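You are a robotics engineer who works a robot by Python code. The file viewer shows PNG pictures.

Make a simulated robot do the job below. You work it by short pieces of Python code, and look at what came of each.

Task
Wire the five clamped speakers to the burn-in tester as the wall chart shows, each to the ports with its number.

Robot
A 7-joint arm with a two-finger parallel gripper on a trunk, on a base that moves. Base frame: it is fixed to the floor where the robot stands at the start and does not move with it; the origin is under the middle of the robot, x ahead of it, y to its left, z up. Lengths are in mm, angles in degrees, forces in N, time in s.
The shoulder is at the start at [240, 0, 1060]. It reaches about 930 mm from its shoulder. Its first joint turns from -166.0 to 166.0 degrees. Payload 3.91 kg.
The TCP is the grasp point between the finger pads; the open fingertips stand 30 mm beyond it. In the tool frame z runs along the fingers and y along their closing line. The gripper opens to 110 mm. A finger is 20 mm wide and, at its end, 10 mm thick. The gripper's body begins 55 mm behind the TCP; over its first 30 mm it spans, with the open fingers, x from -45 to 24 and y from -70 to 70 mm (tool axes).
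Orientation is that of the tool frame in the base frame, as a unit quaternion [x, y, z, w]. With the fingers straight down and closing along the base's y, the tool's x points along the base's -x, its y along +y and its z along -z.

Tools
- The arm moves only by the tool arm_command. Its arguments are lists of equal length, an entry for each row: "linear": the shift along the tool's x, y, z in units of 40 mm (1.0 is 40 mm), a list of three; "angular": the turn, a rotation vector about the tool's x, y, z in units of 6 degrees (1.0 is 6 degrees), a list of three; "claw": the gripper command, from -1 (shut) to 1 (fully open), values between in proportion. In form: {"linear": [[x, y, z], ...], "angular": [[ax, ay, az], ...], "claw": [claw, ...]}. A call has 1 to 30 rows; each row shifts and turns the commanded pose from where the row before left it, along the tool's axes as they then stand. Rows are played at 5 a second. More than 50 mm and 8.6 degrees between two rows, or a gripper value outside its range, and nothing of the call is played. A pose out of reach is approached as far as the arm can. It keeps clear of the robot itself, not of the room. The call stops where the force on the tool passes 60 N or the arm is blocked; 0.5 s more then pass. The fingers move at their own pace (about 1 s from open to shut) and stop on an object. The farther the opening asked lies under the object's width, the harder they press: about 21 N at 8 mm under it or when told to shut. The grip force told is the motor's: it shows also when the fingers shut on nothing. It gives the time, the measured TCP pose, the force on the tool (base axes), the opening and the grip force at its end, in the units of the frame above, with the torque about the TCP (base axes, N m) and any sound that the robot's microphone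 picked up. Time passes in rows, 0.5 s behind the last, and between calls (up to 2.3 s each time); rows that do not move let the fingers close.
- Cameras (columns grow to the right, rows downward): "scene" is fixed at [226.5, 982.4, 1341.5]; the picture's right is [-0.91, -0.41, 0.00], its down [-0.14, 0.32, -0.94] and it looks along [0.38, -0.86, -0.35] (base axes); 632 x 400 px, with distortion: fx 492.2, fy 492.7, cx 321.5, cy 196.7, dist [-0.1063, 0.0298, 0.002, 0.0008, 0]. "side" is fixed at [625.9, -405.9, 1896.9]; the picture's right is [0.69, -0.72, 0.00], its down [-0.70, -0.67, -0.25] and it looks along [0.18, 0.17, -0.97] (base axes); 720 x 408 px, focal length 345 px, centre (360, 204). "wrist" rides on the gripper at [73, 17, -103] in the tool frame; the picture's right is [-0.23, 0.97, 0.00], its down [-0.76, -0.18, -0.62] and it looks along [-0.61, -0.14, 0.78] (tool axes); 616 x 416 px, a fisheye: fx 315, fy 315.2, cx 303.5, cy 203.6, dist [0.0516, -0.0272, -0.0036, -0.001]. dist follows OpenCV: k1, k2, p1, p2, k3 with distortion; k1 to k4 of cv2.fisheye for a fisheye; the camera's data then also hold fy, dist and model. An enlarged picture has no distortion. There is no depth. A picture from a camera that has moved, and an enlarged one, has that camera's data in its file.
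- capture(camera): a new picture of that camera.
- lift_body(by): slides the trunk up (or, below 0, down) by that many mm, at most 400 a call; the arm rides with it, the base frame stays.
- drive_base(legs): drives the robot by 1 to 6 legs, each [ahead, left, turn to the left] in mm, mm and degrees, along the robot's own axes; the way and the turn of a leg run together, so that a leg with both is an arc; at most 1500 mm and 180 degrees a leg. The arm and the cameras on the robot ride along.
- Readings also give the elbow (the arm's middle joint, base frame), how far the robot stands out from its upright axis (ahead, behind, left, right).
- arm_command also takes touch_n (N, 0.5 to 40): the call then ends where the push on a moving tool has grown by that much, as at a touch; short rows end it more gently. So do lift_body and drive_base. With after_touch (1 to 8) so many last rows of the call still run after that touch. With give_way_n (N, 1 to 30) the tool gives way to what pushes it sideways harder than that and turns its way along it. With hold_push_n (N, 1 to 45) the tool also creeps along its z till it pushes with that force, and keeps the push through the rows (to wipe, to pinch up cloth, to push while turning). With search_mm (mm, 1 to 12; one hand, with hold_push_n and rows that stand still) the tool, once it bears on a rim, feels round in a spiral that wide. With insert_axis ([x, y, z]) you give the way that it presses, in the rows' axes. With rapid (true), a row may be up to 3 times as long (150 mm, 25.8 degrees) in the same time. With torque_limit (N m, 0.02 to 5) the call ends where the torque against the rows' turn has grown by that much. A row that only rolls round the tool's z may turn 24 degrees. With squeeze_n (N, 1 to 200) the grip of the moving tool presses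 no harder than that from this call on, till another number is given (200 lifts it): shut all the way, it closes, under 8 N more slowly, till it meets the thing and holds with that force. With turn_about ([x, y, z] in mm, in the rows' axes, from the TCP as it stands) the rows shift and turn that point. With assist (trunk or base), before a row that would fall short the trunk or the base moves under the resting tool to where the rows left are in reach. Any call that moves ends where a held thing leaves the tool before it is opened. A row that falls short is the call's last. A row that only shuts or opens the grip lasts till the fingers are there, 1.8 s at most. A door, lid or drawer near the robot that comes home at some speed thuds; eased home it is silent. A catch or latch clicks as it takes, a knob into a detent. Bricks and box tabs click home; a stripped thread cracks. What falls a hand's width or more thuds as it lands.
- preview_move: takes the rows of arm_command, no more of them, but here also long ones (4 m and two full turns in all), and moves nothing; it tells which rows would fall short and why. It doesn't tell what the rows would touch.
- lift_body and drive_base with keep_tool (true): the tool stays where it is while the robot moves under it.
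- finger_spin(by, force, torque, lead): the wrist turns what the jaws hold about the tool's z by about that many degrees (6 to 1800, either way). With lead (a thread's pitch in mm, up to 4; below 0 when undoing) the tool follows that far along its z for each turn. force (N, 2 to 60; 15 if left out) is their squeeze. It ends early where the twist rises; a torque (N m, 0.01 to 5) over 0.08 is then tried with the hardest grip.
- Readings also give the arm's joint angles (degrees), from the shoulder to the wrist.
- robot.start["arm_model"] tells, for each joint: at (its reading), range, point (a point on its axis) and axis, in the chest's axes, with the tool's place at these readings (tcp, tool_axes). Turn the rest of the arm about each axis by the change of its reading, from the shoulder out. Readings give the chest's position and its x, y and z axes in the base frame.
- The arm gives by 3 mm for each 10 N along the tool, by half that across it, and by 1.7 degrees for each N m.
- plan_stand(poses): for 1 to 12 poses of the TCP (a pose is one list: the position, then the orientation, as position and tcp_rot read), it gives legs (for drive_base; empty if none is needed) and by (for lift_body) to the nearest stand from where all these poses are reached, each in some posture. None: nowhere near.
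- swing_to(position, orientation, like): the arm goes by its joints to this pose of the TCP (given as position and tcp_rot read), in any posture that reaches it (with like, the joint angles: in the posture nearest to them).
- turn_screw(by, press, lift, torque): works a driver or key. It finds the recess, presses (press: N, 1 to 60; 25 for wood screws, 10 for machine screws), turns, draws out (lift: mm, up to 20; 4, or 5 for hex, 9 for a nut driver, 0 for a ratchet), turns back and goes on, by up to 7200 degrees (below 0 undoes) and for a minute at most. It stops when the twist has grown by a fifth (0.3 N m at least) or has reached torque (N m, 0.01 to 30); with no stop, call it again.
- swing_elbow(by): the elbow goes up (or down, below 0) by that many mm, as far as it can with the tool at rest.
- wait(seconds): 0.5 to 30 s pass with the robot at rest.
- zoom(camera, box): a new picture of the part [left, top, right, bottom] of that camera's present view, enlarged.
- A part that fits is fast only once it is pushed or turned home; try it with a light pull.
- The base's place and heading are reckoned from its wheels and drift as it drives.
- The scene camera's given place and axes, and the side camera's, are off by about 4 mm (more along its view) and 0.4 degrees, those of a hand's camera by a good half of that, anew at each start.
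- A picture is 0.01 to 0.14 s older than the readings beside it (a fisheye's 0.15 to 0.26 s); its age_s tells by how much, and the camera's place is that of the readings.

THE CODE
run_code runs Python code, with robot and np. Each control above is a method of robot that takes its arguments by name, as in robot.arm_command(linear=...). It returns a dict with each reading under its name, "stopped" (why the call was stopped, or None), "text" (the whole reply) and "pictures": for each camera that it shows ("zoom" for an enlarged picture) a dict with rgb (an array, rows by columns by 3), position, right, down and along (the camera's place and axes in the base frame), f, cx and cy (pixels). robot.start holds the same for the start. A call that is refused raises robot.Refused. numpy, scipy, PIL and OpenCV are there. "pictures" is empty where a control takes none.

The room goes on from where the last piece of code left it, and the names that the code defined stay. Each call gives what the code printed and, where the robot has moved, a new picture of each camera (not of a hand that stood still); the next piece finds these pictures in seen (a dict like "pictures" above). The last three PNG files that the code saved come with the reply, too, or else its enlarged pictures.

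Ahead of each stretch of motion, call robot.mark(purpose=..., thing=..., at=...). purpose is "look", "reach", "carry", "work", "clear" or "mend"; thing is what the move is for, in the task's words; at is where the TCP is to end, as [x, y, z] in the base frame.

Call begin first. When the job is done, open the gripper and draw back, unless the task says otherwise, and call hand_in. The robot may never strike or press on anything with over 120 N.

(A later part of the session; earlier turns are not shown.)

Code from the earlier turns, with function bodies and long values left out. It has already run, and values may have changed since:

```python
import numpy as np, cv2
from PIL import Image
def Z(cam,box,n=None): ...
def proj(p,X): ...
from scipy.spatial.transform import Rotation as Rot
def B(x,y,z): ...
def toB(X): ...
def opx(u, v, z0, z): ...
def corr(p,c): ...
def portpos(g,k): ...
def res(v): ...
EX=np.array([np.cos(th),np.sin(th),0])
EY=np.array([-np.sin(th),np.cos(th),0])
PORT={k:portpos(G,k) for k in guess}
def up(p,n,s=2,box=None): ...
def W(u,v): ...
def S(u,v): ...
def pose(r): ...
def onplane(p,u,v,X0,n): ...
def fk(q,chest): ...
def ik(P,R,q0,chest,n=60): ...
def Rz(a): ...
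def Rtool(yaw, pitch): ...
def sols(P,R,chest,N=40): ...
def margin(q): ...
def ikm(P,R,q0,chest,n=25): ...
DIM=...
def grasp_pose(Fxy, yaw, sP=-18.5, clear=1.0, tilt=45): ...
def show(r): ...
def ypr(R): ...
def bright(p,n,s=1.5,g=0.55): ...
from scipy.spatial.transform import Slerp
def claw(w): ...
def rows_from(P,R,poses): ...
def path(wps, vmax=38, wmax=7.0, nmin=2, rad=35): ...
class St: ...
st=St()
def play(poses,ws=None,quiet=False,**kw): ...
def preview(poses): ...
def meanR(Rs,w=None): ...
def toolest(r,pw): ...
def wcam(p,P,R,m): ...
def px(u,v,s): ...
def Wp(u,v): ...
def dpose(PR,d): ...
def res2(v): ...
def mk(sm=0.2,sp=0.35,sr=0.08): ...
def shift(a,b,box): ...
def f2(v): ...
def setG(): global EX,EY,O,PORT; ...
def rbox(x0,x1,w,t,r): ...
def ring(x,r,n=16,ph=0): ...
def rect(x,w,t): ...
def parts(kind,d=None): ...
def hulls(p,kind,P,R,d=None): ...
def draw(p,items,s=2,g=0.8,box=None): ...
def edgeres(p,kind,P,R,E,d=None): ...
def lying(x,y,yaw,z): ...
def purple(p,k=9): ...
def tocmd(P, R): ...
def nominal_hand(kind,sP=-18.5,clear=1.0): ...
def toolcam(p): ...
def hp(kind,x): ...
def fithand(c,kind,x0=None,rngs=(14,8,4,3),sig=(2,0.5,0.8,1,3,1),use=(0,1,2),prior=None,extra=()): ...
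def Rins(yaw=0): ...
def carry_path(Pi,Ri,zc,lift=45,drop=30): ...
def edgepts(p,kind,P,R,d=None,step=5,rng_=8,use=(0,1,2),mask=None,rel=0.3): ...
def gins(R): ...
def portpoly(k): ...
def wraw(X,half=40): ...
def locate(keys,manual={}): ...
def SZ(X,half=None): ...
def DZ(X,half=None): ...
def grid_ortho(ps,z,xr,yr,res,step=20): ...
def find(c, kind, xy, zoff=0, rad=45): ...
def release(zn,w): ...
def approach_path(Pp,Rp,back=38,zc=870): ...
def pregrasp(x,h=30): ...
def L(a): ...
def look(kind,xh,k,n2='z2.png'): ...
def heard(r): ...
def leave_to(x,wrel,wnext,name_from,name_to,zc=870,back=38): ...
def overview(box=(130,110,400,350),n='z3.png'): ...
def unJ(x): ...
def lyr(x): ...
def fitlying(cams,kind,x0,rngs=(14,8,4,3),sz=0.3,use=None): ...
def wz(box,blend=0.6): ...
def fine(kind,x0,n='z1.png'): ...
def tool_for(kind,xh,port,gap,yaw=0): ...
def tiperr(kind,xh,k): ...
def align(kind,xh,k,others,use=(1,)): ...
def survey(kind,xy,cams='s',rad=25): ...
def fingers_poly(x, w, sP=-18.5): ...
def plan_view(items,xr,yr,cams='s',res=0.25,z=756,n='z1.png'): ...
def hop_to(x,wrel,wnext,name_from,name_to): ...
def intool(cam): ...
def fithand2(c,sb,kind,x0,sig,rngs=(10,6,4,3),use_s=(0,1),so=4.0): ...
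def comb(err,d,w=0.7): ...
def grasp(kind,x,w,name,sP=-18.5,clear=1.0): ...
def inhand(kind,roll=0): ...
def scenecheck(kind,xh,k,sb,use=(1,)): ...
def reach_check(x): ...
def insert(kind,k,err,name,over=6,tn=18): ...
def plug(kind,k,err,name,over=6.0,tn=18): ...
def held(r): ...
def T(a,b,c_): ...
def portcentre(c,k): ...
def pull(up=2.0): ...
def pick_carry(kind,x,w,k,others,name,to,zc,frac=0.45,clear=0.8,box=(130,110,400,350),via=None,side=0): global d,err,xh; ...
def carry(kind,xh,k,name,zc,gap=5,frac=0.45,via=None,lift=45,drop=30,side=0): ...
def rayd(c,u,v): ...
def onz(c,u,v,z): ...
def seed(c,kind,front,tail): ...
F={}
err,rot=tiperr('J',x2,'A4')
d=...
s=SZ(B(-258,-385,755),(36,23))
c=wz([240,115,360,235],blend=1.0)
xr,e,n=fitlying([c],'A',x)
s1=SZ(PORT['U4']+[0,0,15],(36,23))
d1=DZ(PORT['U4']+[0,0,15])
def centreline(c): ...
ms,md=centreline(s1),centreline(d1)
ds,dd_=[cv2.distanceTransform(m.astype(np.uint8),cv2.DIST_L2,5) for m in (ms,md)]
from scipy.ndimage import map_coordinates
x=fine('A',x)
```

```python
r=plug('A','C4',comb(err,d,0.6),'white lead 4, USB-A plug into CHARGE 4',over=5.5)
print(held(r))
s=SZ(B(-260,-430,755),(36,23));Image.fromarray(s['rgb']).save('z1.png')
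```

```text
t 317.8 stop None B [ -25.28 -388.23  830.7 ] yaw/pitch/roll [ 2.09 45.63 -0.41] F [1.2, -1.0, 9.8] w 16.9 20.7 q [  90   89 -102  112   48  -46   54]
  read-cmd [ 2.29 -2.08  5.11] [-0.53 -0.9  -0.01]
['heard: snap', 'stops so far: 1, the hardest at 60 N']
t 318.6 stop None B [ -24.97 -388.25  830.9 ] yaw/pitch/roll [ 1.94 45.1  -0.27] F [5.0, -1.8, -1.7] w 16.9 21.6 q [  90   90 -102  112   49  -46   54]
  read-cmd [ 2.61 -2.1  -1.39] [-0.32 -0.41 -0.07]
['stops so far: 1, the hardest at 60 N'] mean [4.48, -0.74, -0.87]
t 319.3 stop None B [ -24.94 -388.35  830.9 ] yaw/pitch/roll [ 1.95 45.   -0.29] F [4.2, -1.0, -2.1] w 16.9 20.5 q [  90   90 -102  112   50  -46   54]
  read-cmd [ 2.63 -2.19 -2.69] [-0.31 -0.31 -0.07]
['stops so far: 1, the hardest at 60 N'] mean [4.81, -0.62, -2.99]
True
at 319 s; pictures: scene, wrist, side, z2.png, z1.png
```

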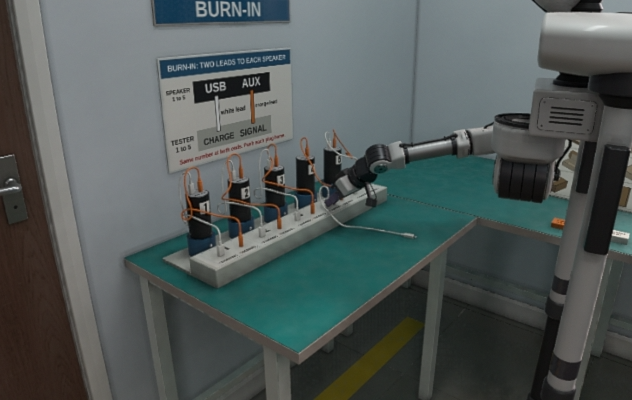

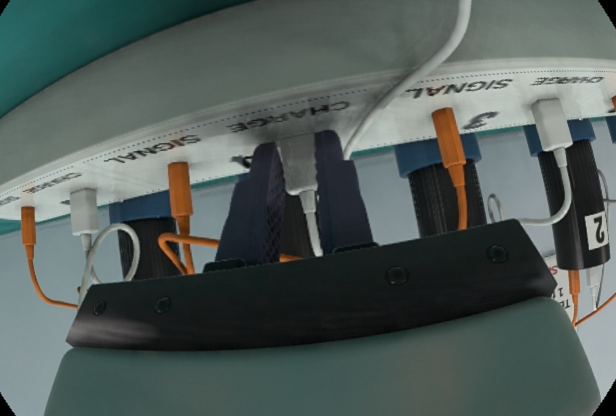

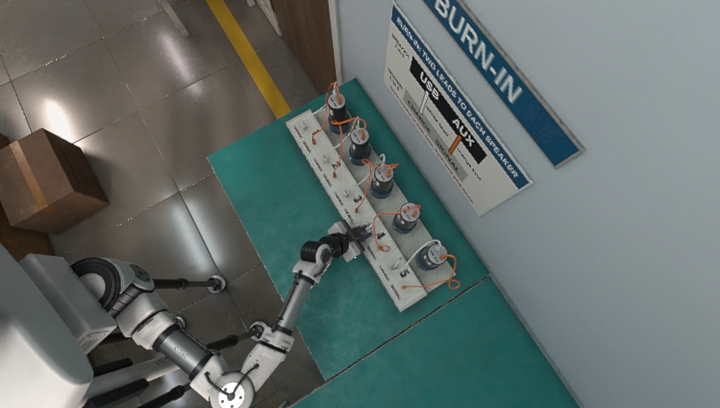

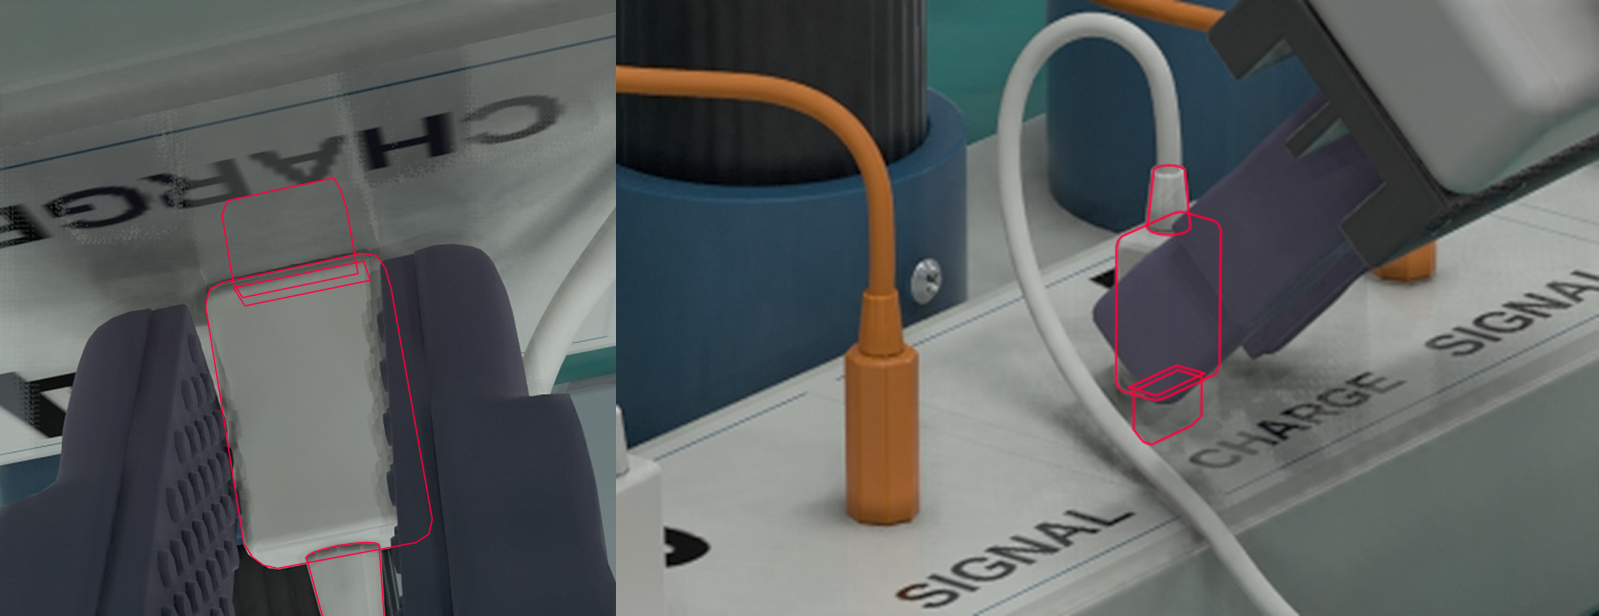

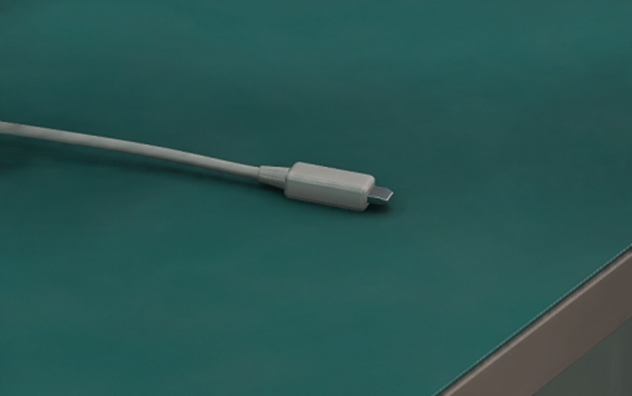

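```python
x,e,n=fitlying([s],'C',seed(s,'C',(370,193),(260,173)),rngs=(8,5,3,2),sz=0.05);print(x,e,n)
Image.fromarray(draw(s,[('C',*lyr(x))],2)).save('z2.png')
if e<0.7:
    r=leave_to(x,24,24,'white lead 4, USB-A plug','white lead 4, USB-C plug',zc=872)
    if r is not None:
        x=fine('C',x);overview((260,110,460,270))
```

```text
[-264.95 -439.37   10.15  754.5    10.16] 0.42546238493680777 74
released 24.0 [0.0, -0.2, 0.2] ['stops so far: 1, the hardest at 60 N']
t 324.4 stop None B [-230.2  -434.34  809.3 ] yaw/pitch/roll [  9.65 -44.59  -0.36] F [0.3, 0.2, 1.3] w 24.0 0.0 q [  74  101 -117   93  114 -105   17]
  read-cmd [ 2.62 -0.72  0.02] [-0.29 -0.38 -0.25]
['stops so far: 1, the hardest at 60 N']
fine [-264.11 -440.86   13.01  754.28    0.65] 0.21 277 moved [ 0.84 -1.49  2.85]
at 324 s; pictures: scene, wrist, side, z2.png, z1.png, z3.png
```

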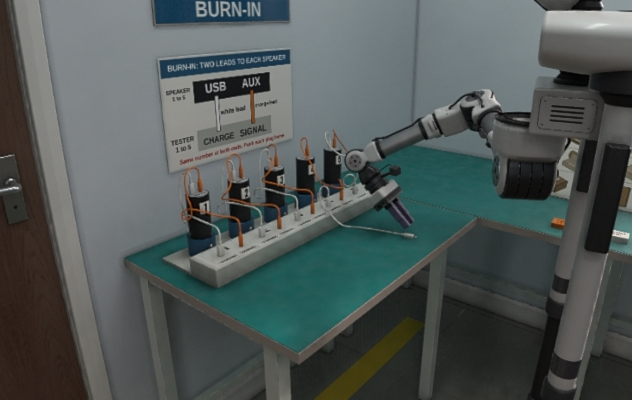

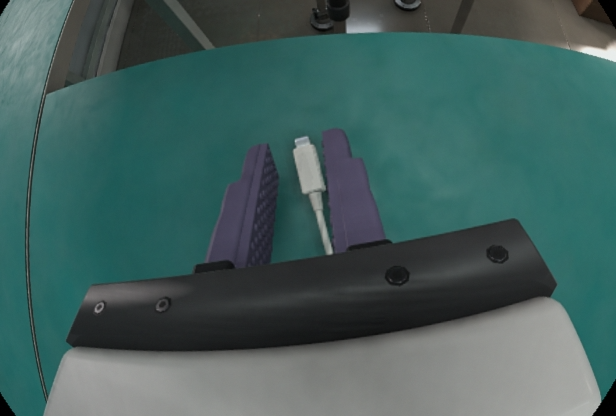

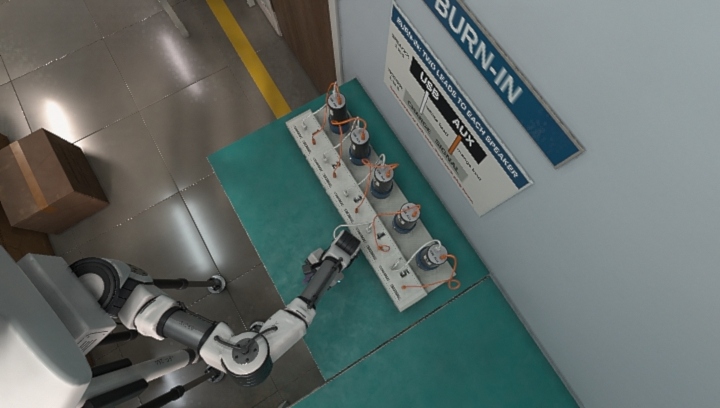

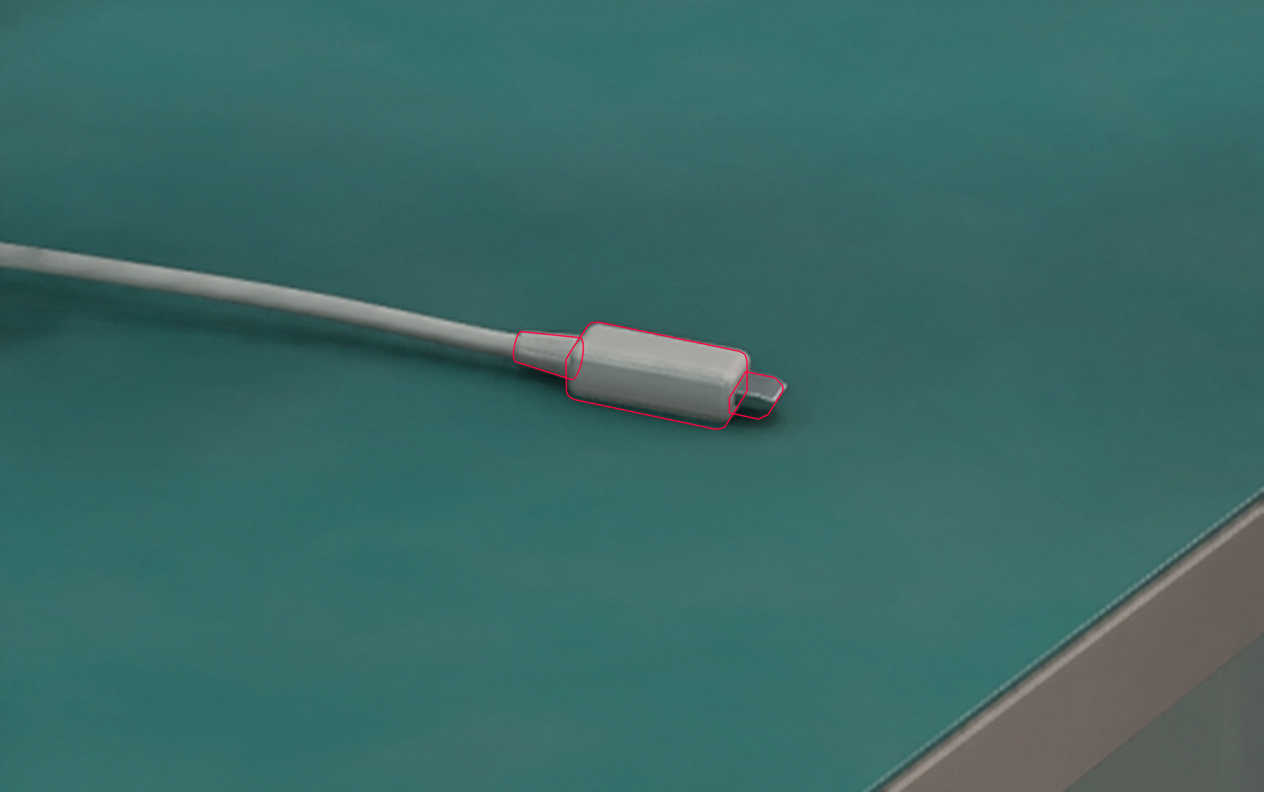

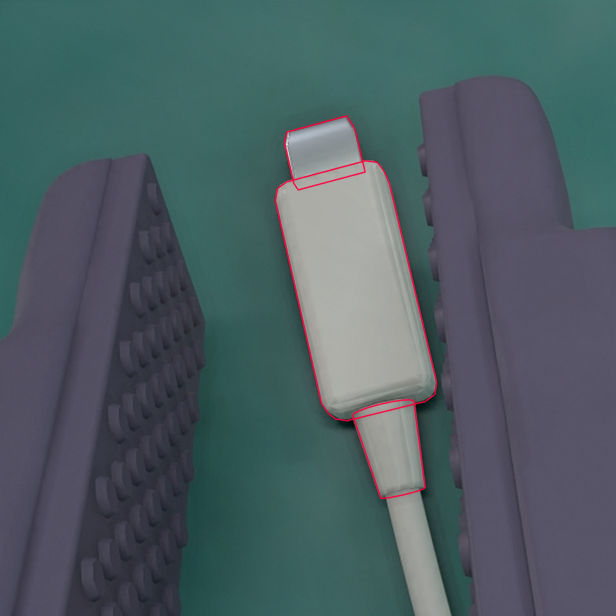

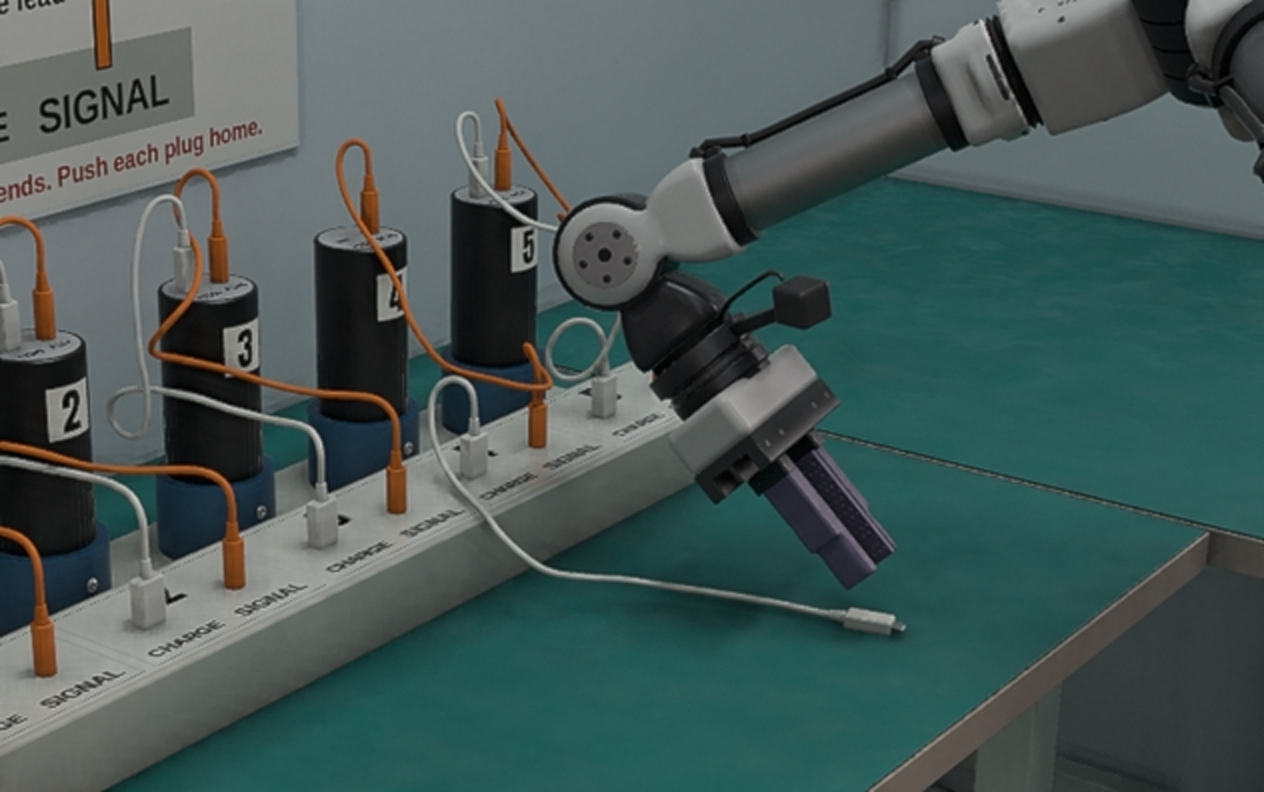

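```python
s1=SZ(PORT['U4']+[0,0,15],(36,23));d1=DZ(PORT['U4']+[0,0,15])
ms,md=centreline(s1),centreline(d1)
dd_=cv2.distanceTransform(md.astype(np.uint8),cv2.DIST_L2,5);dd_=cv2.GaussianBlur(dd_,(0,0),1)
u0,v0=proj(s1,PORT['U4'])[0];print(u0,v0,s1['rgb'].shape)
pts=[]
for v in range(int(v0)-150,int(v0)+110,14):
    row=ms[v,int(u0)-40:int(u0)+130].astype(int);idx=np.flatnonzero(row)
    if not len(idx): continue
    run=np.split(idx,np.flatnonzero(np.diff(idx)>1)+1)[0]
    u=int(u0)-40+(run.mean() if len(run)<22 else run[0]+7)
    dr=rayd(s1,u,v);t0=np.linalg.norm(PORT['U4']-s1['position']);T=np.arange(t0-45,t0+22,0.25)
    X=np.array(s1['position'])+T[:,None]*dr;q=proj(d1,X);sc=map_coordinates(dd_,[q[:,1],q[:,0]],order=1)
    pk=[i for i in range(1,len(T)-1) if sc[i]>=sc[i-1] and sc[i]>sc[i+1] and sc[i]>1.5]
    print(v,round(u),len(run),[np.round(toB(X[i])-toB(PORT['U4']),1) for i in pk[:2]])
u,v=proj(d1,PORT['U4'])[0]
Image.fromarray(draw(d1,[portpoly('U4'),portpoly('A4')],5,box=(u-110,v-70,u+110,v+100))).save('z1.png')
```

```text
338.55844860100854 242.16812494976085 (396, 632, 3)
92 334 10 [array([ 15.7, -17.1,  50.2])]
106 332 9 [array([ 15. , -14.8,  45.5]), array([ 15.8, -15.7,  45.2])]
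120 332 10 [array([ 13.2, -12.9,  41. ]), array([ 14. , -13.8,  40.7])]
134 334 10 [array([ 11.3, -11.6,  36.3]), array([ 17.7, -18.9,  33.8])]
148 338 11 [array([  8.4, -10.2,  31.8]), array([ 16.9, -19.8,  28.5])]
162 342 10 [array([ 5.5, -9.2, 27.2]), array([ 15.5, -20.6,  23.2])]
176 348 11 [array([ 1.6, -7.6, 22.9]), array([ 13.3, -21.1,  18.2])]
190 355 11 [array([-2.9, -6.2, 18.7]), array([ 10.9, -22.1,  13.1])]
204 363 11 [array([-7.9, -4.7, 14.6]), array([  7.9, -23. ,   8.1])]
218 373 36 [array([-14.2,  -2.9,  10.9]), array([  4.7, -24.8,   2.9])]
232 382 13 [array([-20.1,  -0.9,   7.1]), array([  1.7, -26.3,  -2.2])]
246 390 12 [array([-25.7,   1. ,   3.2])]
260 401 13 [array([-32.3,   3.1,  -0.3])]
274 410 13 [array([-38.5,   5.4,  -3.9])]
288 418 14 [array([-45. ,   8.6,  -7.2])]
302 425 11 [array([-51.6,  12.8, -10.2])]
316 433 13 []
330 438 11 []
344 442 12 []
at 324 s; pictures: z1.png
```

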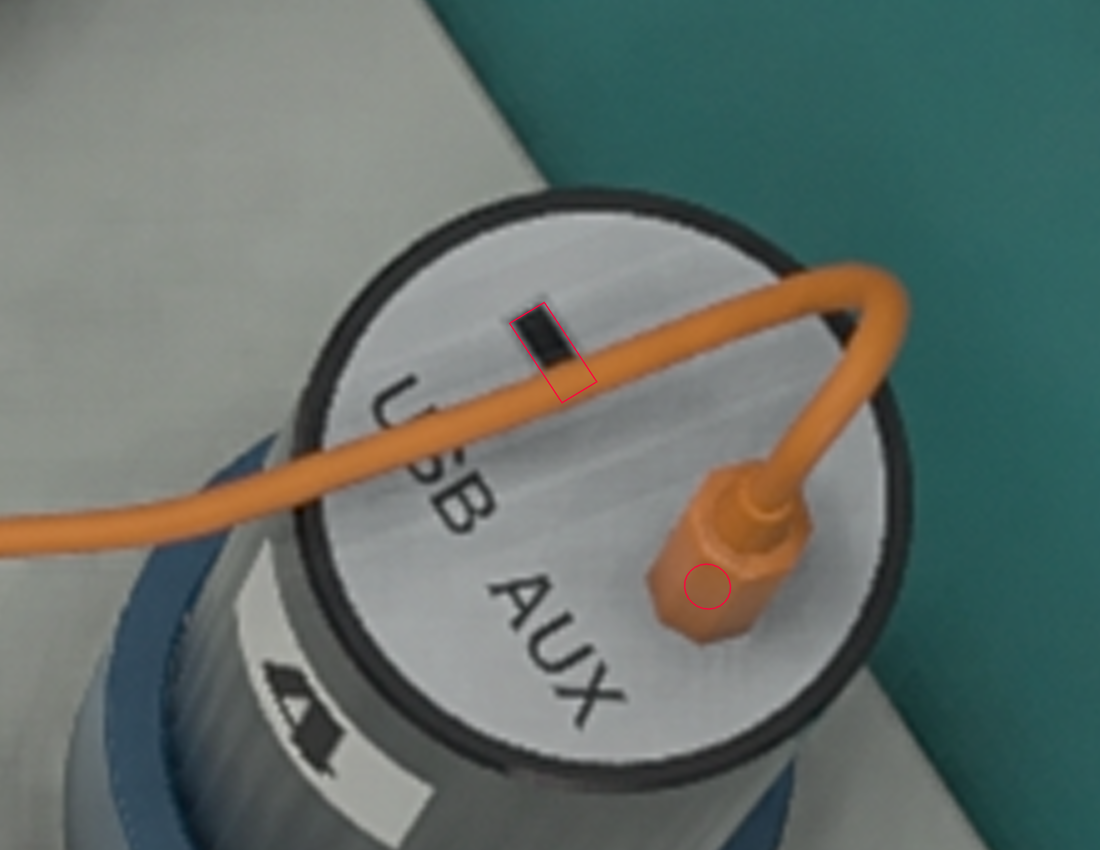

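```python
def carry(kind,xh,k,name,zc,gap=5,frac=0.45,via=None,lift=45,drop=30,side=0):
    Pi,Ri=tool_for(kind,xh,PORT[k],gap);Pi=Pi+1.8*EY-np.array([0,0,0.8])
    sl=Slerp([0,1],Rot.from_matrix([st.R,Ri]));Rt=lambda t:sl(t).as_matrix()
    A=st.P+[0,0,lift];D=Pi+[0,0,24]+side*EY;M=A+(D-A)*frac;M[2]=zc;M=M+via*EY
    ps=path([(st.P,st.R),(A,Rt(0.08)),(M,Rt(0.58)),(D,Rt(1))],vmax=32,wmax=7,rad=45)[:-1]
    ps+=[(Pi+side*a*EY+[0,0,b],Ri) for a,b in((1,20),(0.95,12),(0.8,5),(0.5,1.2),(0.18,0),(0,0))]
    robot.mark(purpose='carry',thing=name,at=L(tool_for(kind,xh,PORT[k],-DIM[kind]['m'])[0]))
    lin,ang=rows_from(st.P,st.R,ps);t=robot.preview_move(linear=lin[:30],angular=ang[:30],claw=[-1]*len(lin[:30]))['text']
    print(len(ps),[np.round(toB(p)-toB(Pi)).tolist() for p,_ in ps[-10:]])
    if 'every row is in reach' not in t: print(t);return None
    return play(ps+[ps[-1]]*3,0)
print('Pa-P',toB(st.Pa)-toB(st.P))
pick_carry('C',x,24,'U4',[],'white lead 4, USB-C plug','USB of speaker 4',zc=975,clear=0.8,box=(265,115,385,215),via=26,side=11)
```

```text
Pa-P [ 2.09 -0.25 -0.01]
move [ -1.57   0.36 -30.19]
t 327.0 stop None B [-232.84 -434.51  777.8 ] yaw/pitch/roll [ 13.45 -45.03   0.45] F [-0.4, 0.7, -0.7] w 11.9 21.5 q [  73   98 -119   92  111 -104   15]
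  read-cmd [ 1.55 -1.26 -1.29] [ 0.03 -0.3  -0.17]
inhand [ 0.28  0.19 -0.19  1.8   0.01 -0.22] 0.45 201 | two cams [ 0.25  0.17 -0.11  1.8  -0.14 -0.23 -2.21 -3.89] 0.34 [194, 57] | plug [-265.15 -441.19  753.55] tool [ 13.37 -44.99   0.38]
21 [[-89.0, 13.0, 16.0], [-57.0, 12.0, 19.0], [-29.0, 12.0, 21.0], [-10.0, 11.0, 23.0], [0.0, 11.0, 20.0], [0.0, 10.0, 12.0], [-0.0, 9.0, 5.0], [-0.0, 6.0, 1.0], [0.0, 2.0, 0.0], [0.0, 0.0, 0.0]]
t 331.9 stop None B [  97.29 -406.42  970.1 ] yaw/pitch/roll [ 0.96 45.2  -0.36] F [0.7, 0.2, 0.7] w 11.9 21.4 q [ 74  99 -92  85  76 -49  34]
  read-cmd [ 0.29 -1.5   1.98] [-0.2  -0.17 -0.19]
['stops so far: 1, the hardest at 60 N']
U4 area 0.89 dpx [0.82 4.46]
pose corr [-0.11  0.01 -0.26] [0.   0.01 0.  ] res [-0. -0.]
inhand now [-0.04  0.02  0.52  0.96  0.02 -0.16] 0.74 154
tip err [0.63 0.15 4.85] lean ex,ey / yaw [ 0.18 -0.06 -0.24]
scene: port px [-0.49 -0.72] area 0.59 depth shift along wrist ray [0.21] 8
at 332 s; pictures: scene, wrist, side, z2.png, z1.png, z3.png
```

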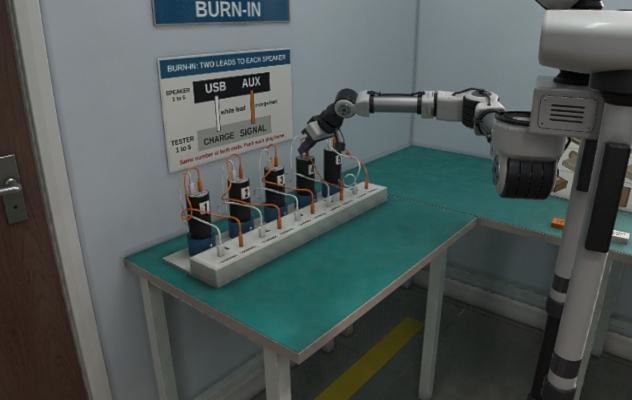

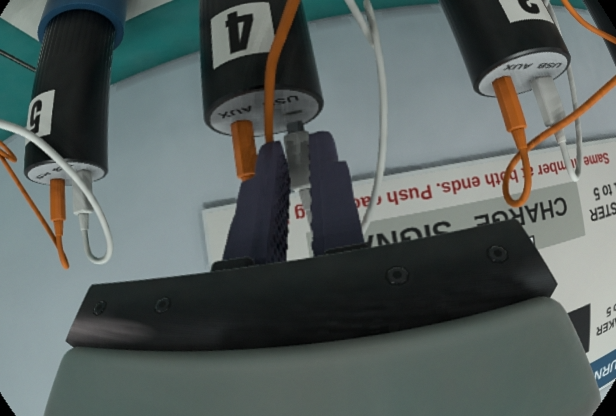

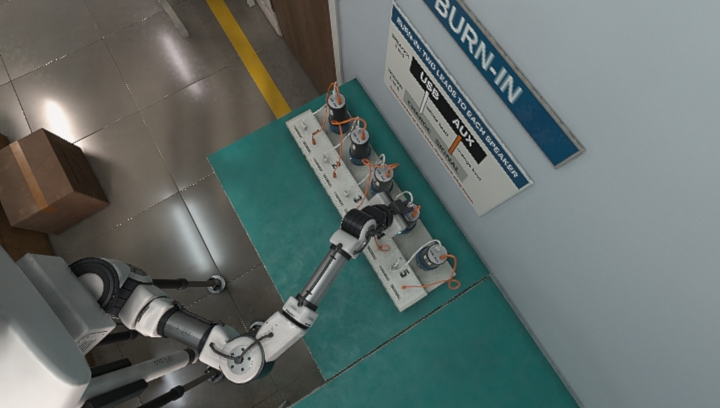

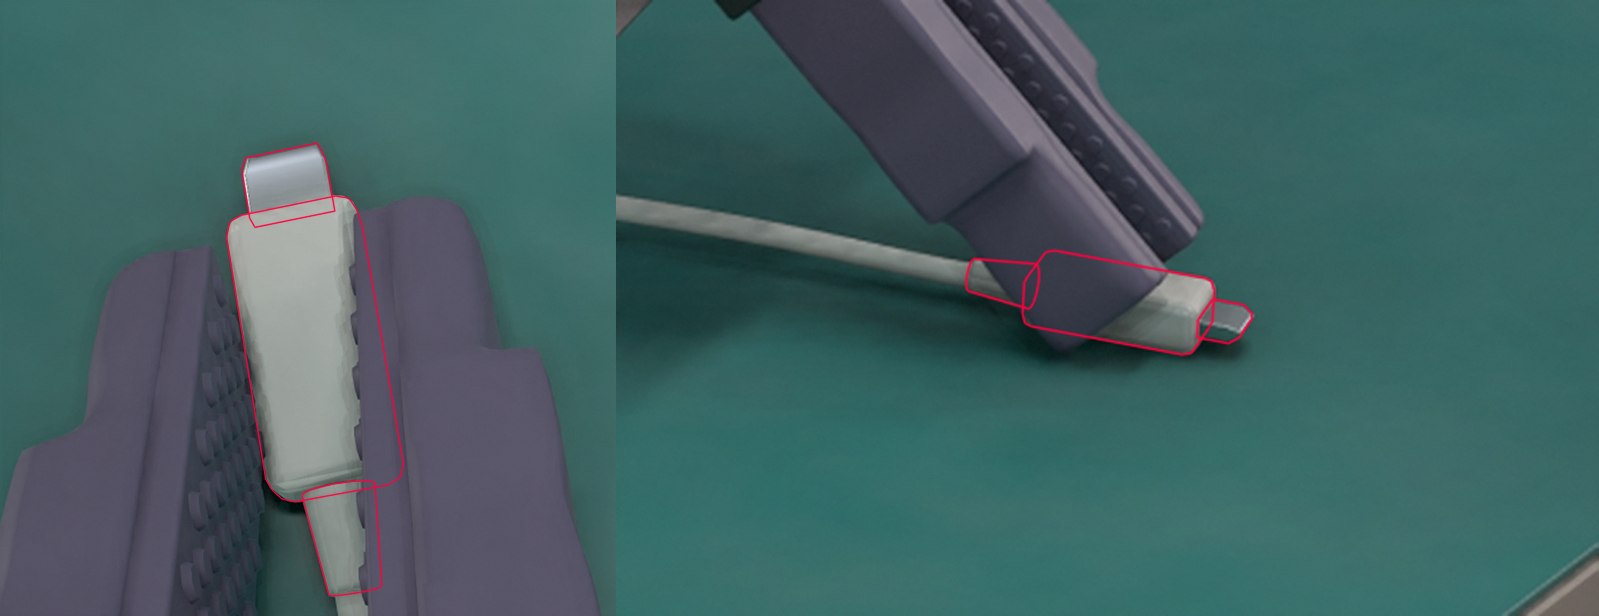

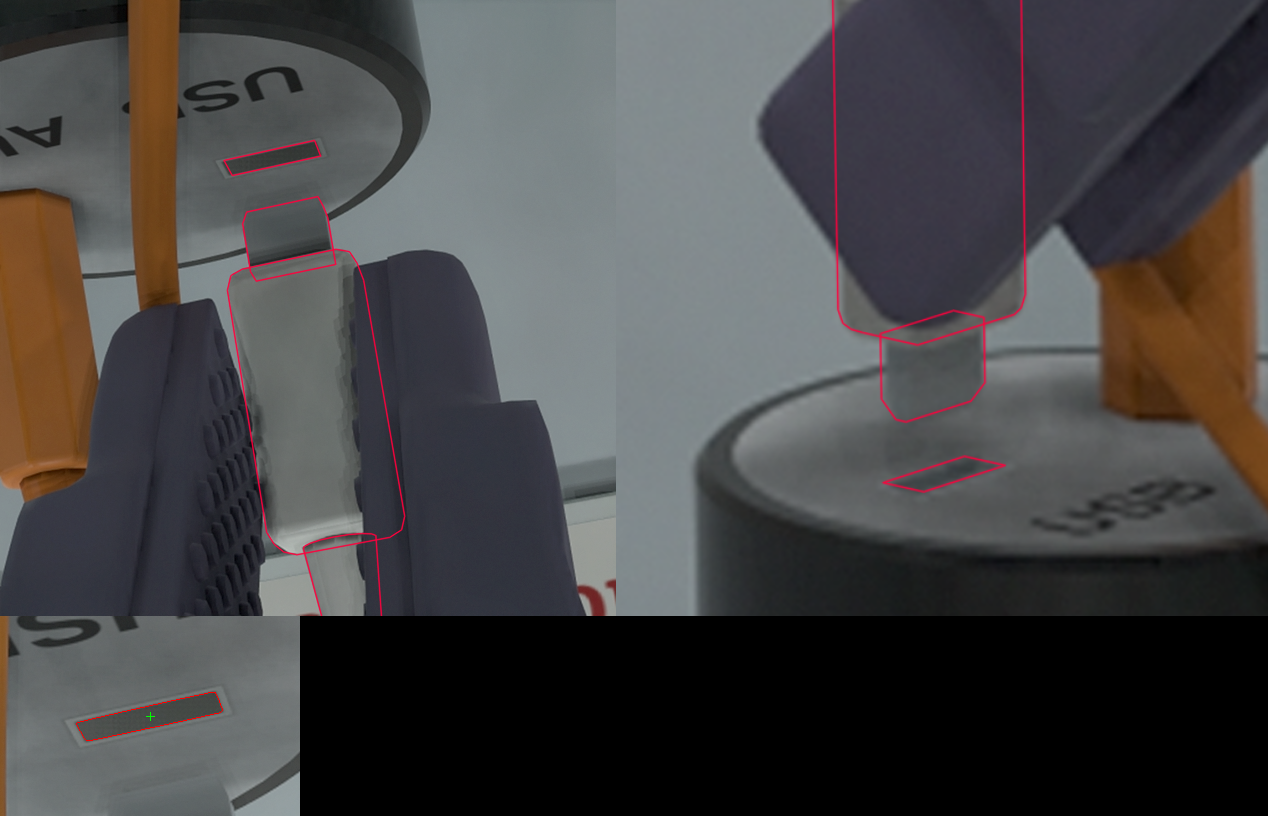

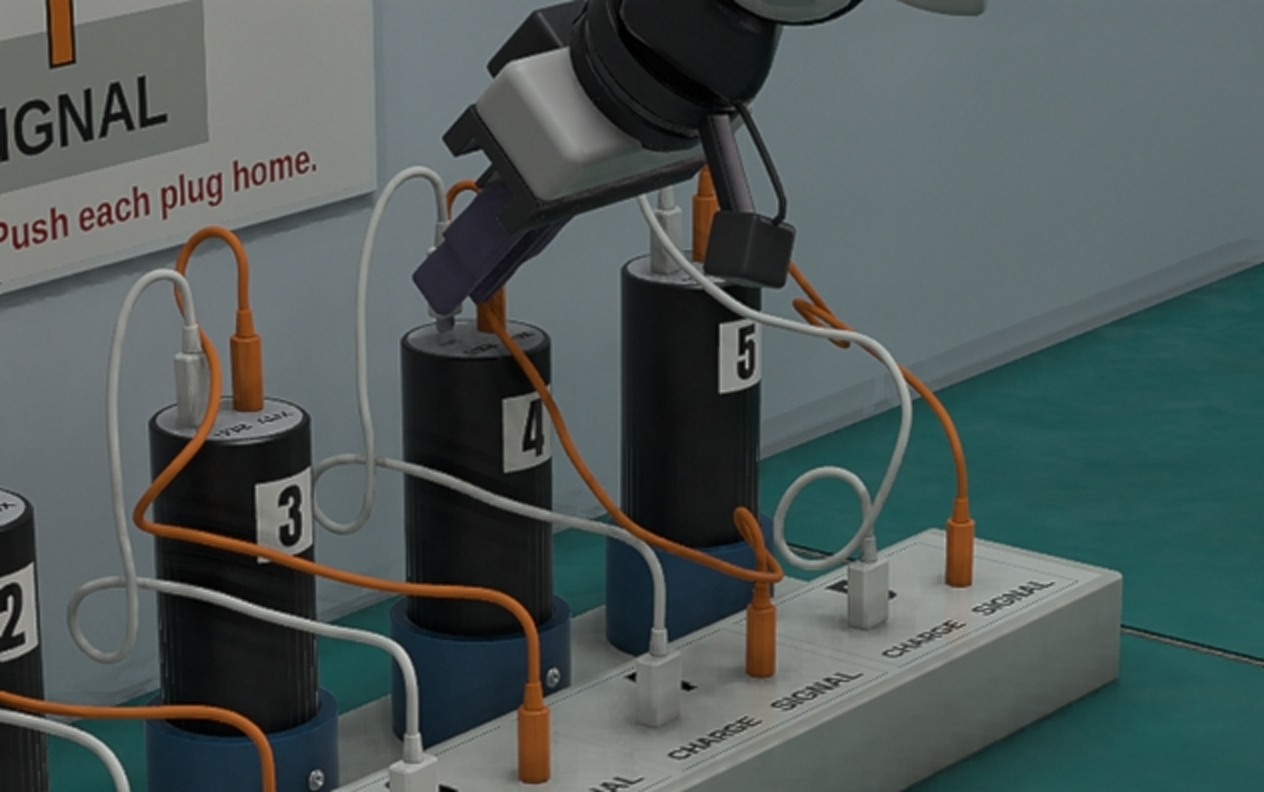

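```python
r=plug('C','U4',comb(err,d,0.0),'white lead 4, USB-C plug into USB of speaker 4',over=6.5)
print(held(r));overview((265,115,385,215))
```

```text
t 334.0 stop None B [  97.68 -406.73  957.7 ] yaw/pitch/roll [ 1.01 45.94 -0.54] F [-0.8, -0.9, 8.8] w 11.9 21.1 q [ 75  98 -93  86  73 -48  35]
  read-cmd [ 1.31 -1.66  7.42] [-0.5  -0.86 -0.27]
['heard: snap', 'stops so far: 1, the hardest at 60 N']
t 334.9 stop None B [  97.55 -405.83  957.  ] yaw/pitch/roll [ 0.96 44.68 -0.3 ] F [-2.1, 2.6, -5.2] w 11.9 21.3 q [ 74  99 -93  85  76 -48  34]
  read-cmd [ 1.18 -0.77 -1.98] [-0.03  0.33 -0.15]
['stops so far: 1, the hardest at 60 N'] mean [-0.85, 2.2, -3.95]
True
at 335 s; pictures: scene, wrist, side, z2.png, z3.png
```

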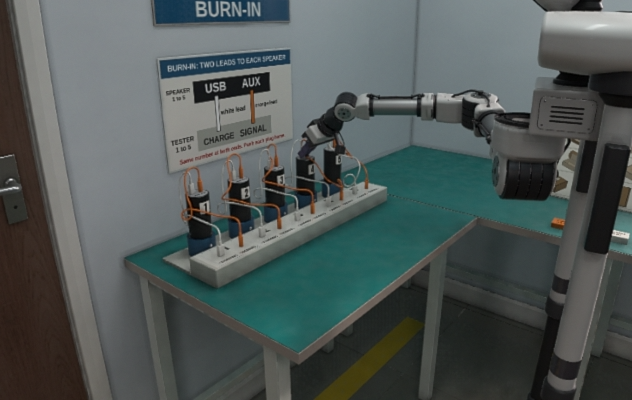

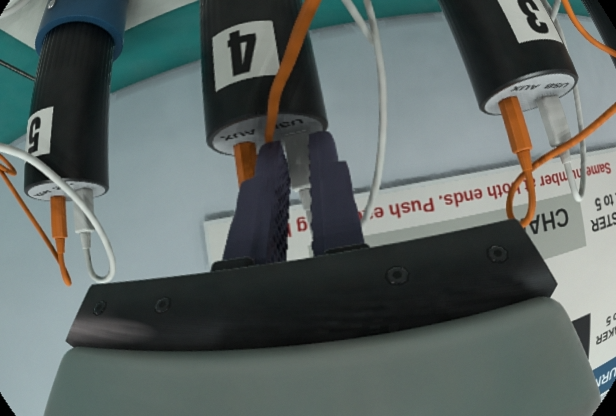

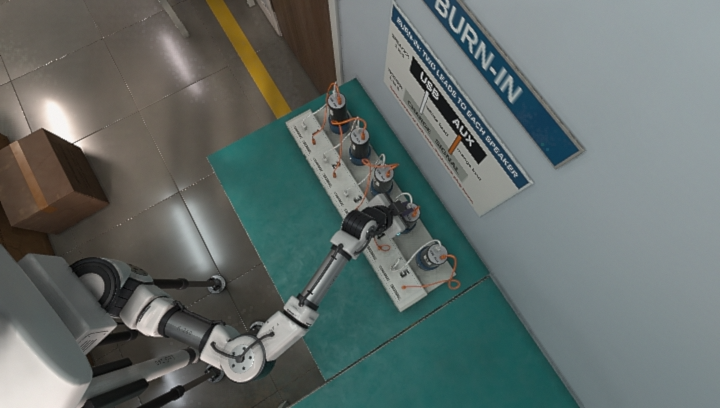

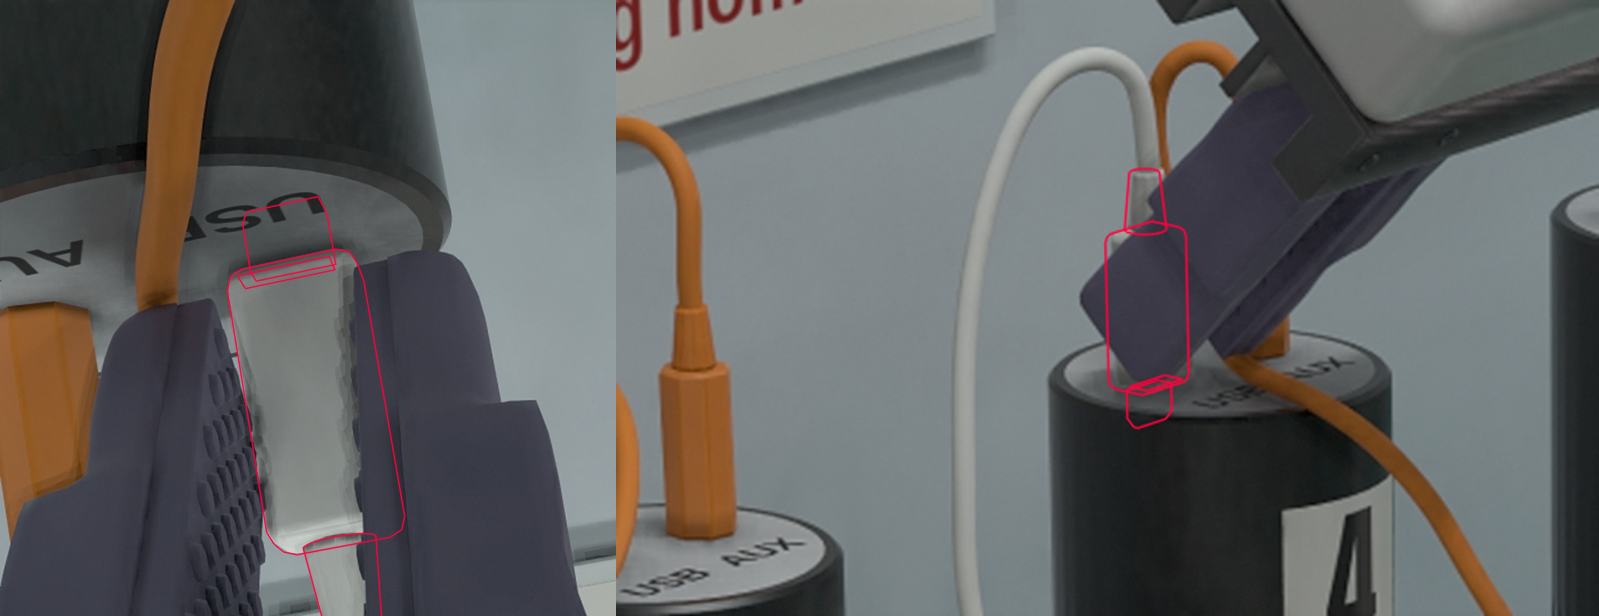

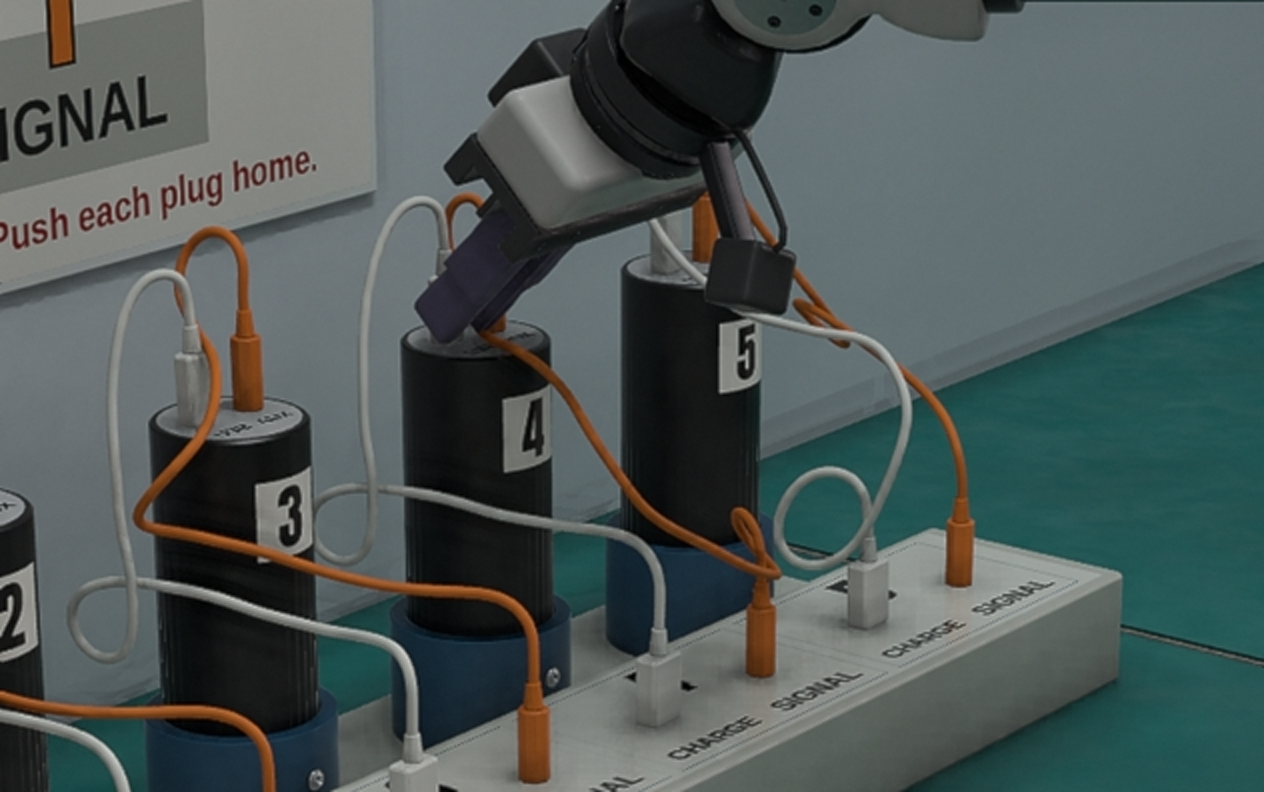

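```python
Pe=B(-170,-400,1060)
robot.mark(purpose='clear',thing='white lead 4, USB-C plug',at=L(Pe))
r=release(st.zh,17);print('released',r['gripper_width'],r['contact_force'],heard(r))
ps=path([(st.P,st.R),(st.P-60*st.R[:,2],st.R),(Pe,st.R)],vmax=34,rad=35)
lin,ang=rows_from(st.P,st.R,ps);t=robot.preview_move(linear=lin,angular=ang,claw=[0]*len(lin))['text'];print(len(ps),t)
if 'every row is in reach' in t:
    r=play(ps+[ps[-1]]*3,[17]*5+[110]*(len(ps)-2));print(heard(r))
    overview((170,115,400,290))
```

```text
released 17.1 [0.2, 0.2, 1.0] ['stops so far: 1, the hardest at 60 N']
11 every row is in reach
t 338.9 stop None B [-169.92 -400.16 1059.9 ] yaw/pitch/roll [ 1.14 45.34 -0.79] F [-0.2, -0.4, 0.2] w 109.9 0.1 q [115 108 -71 132  86 -56  44]
  read-cmd [ 0.08 -0.16 -0.1 ] [-0.53 -0.23 -0.32]
['stops so far: 1, the hardest at 60 N']
at 339 s; pictures: scene, wrist, side, z3.png
```

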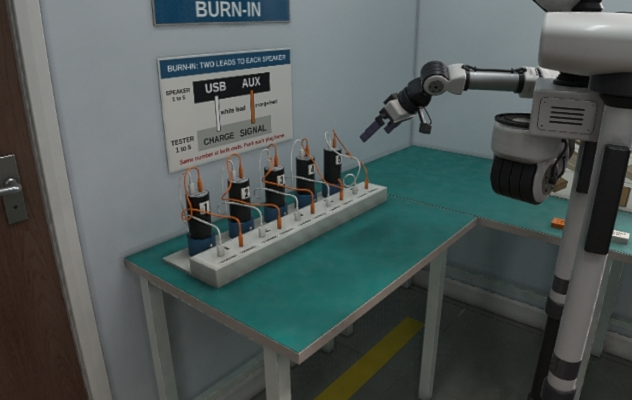

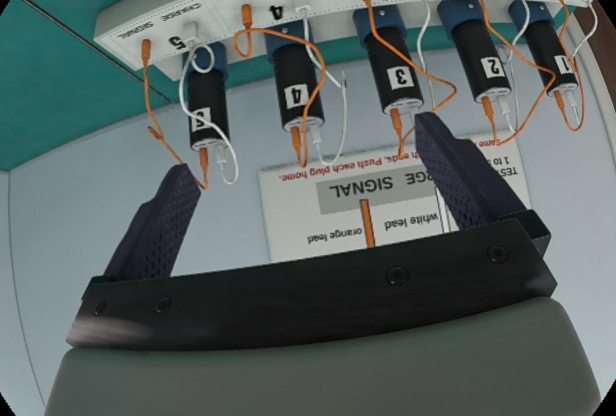

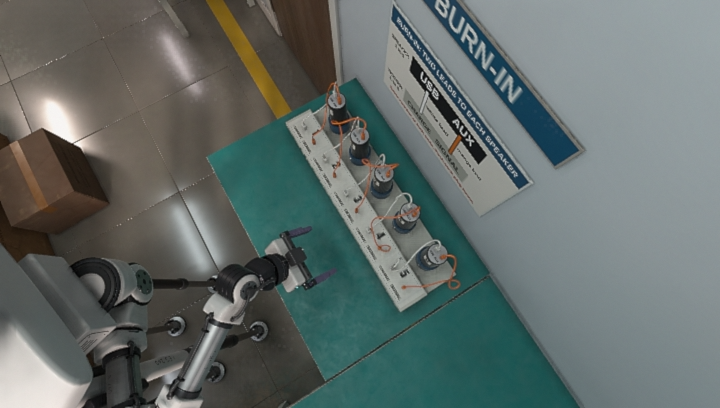

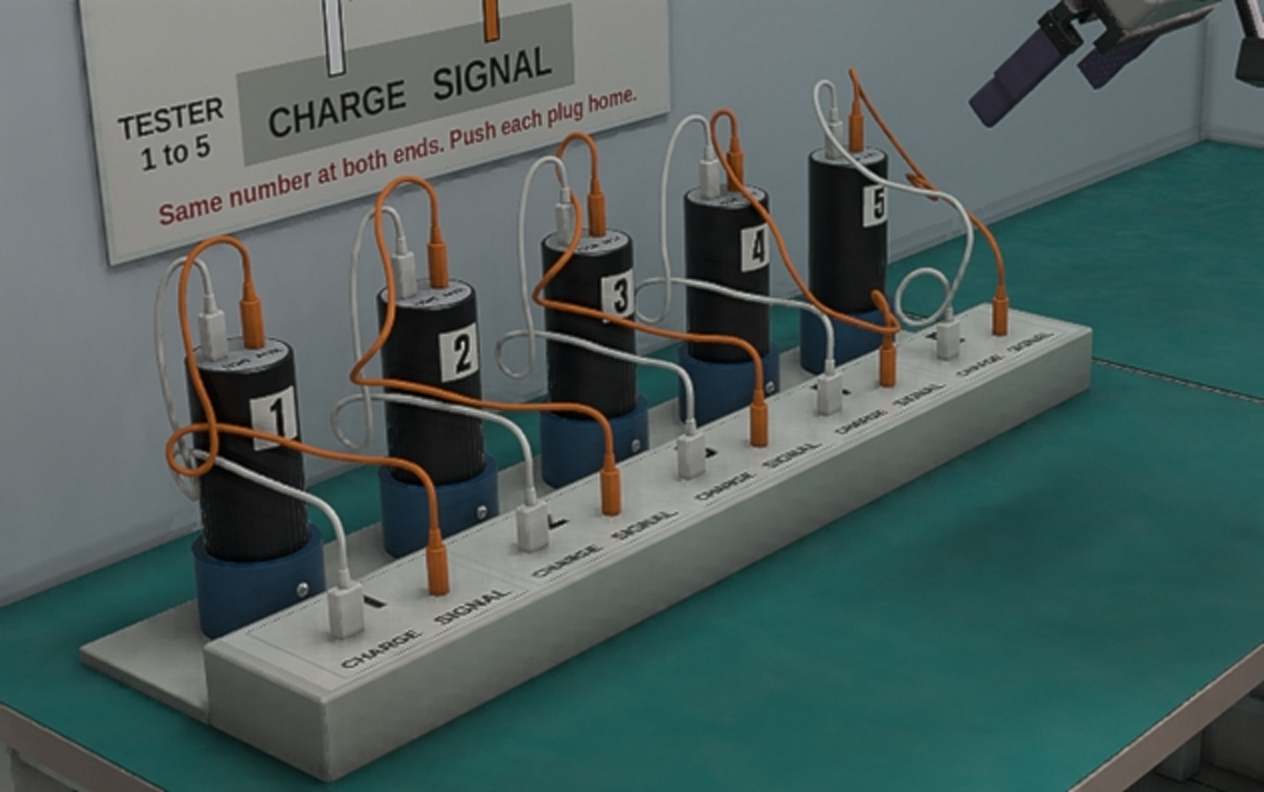

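```python
rows=[]
for t in 'UACS':
    tiles=[]
    for k in range(1,6):
        key=f'{t}{k}';c=SZ(PORT[key]+[0,0,14],(26,17));u,v=proj(c,PORT[key]+[0,0,14])[0]
        sc=np.linalg.norm(proj(c,PORT[key]+[0,0,1])[0]-proj(c,PORT[key])[0]);h=int(30*sc)
        im=c['rgb'][max(0,int(v)-h):int(v)+h,int(u)-h:int(u)+h];im=cv2.resize((255*(im/255.)**0.75).astype(np.uint8),(300,300),interpolation=cv2.INTER_CUBIC)
        cv2.putText(im,key,(5,22),0,0.7,(255,255,0),2);tiles.append(im)
    rows.append(np.hstack(tiles))
Image.fromarray(np.vstack(rows)).save('z1.png')
z=Z('side',[275,70,475,320]);Image.fromarray(cv2.resize(z['rgb'],None,fx=2.2,fy=2.2,interpolation=cv2.INTER_CUBIC)).save('z2.png')
```

```text
at 339 s; pictures: z1.png, z2.png
```

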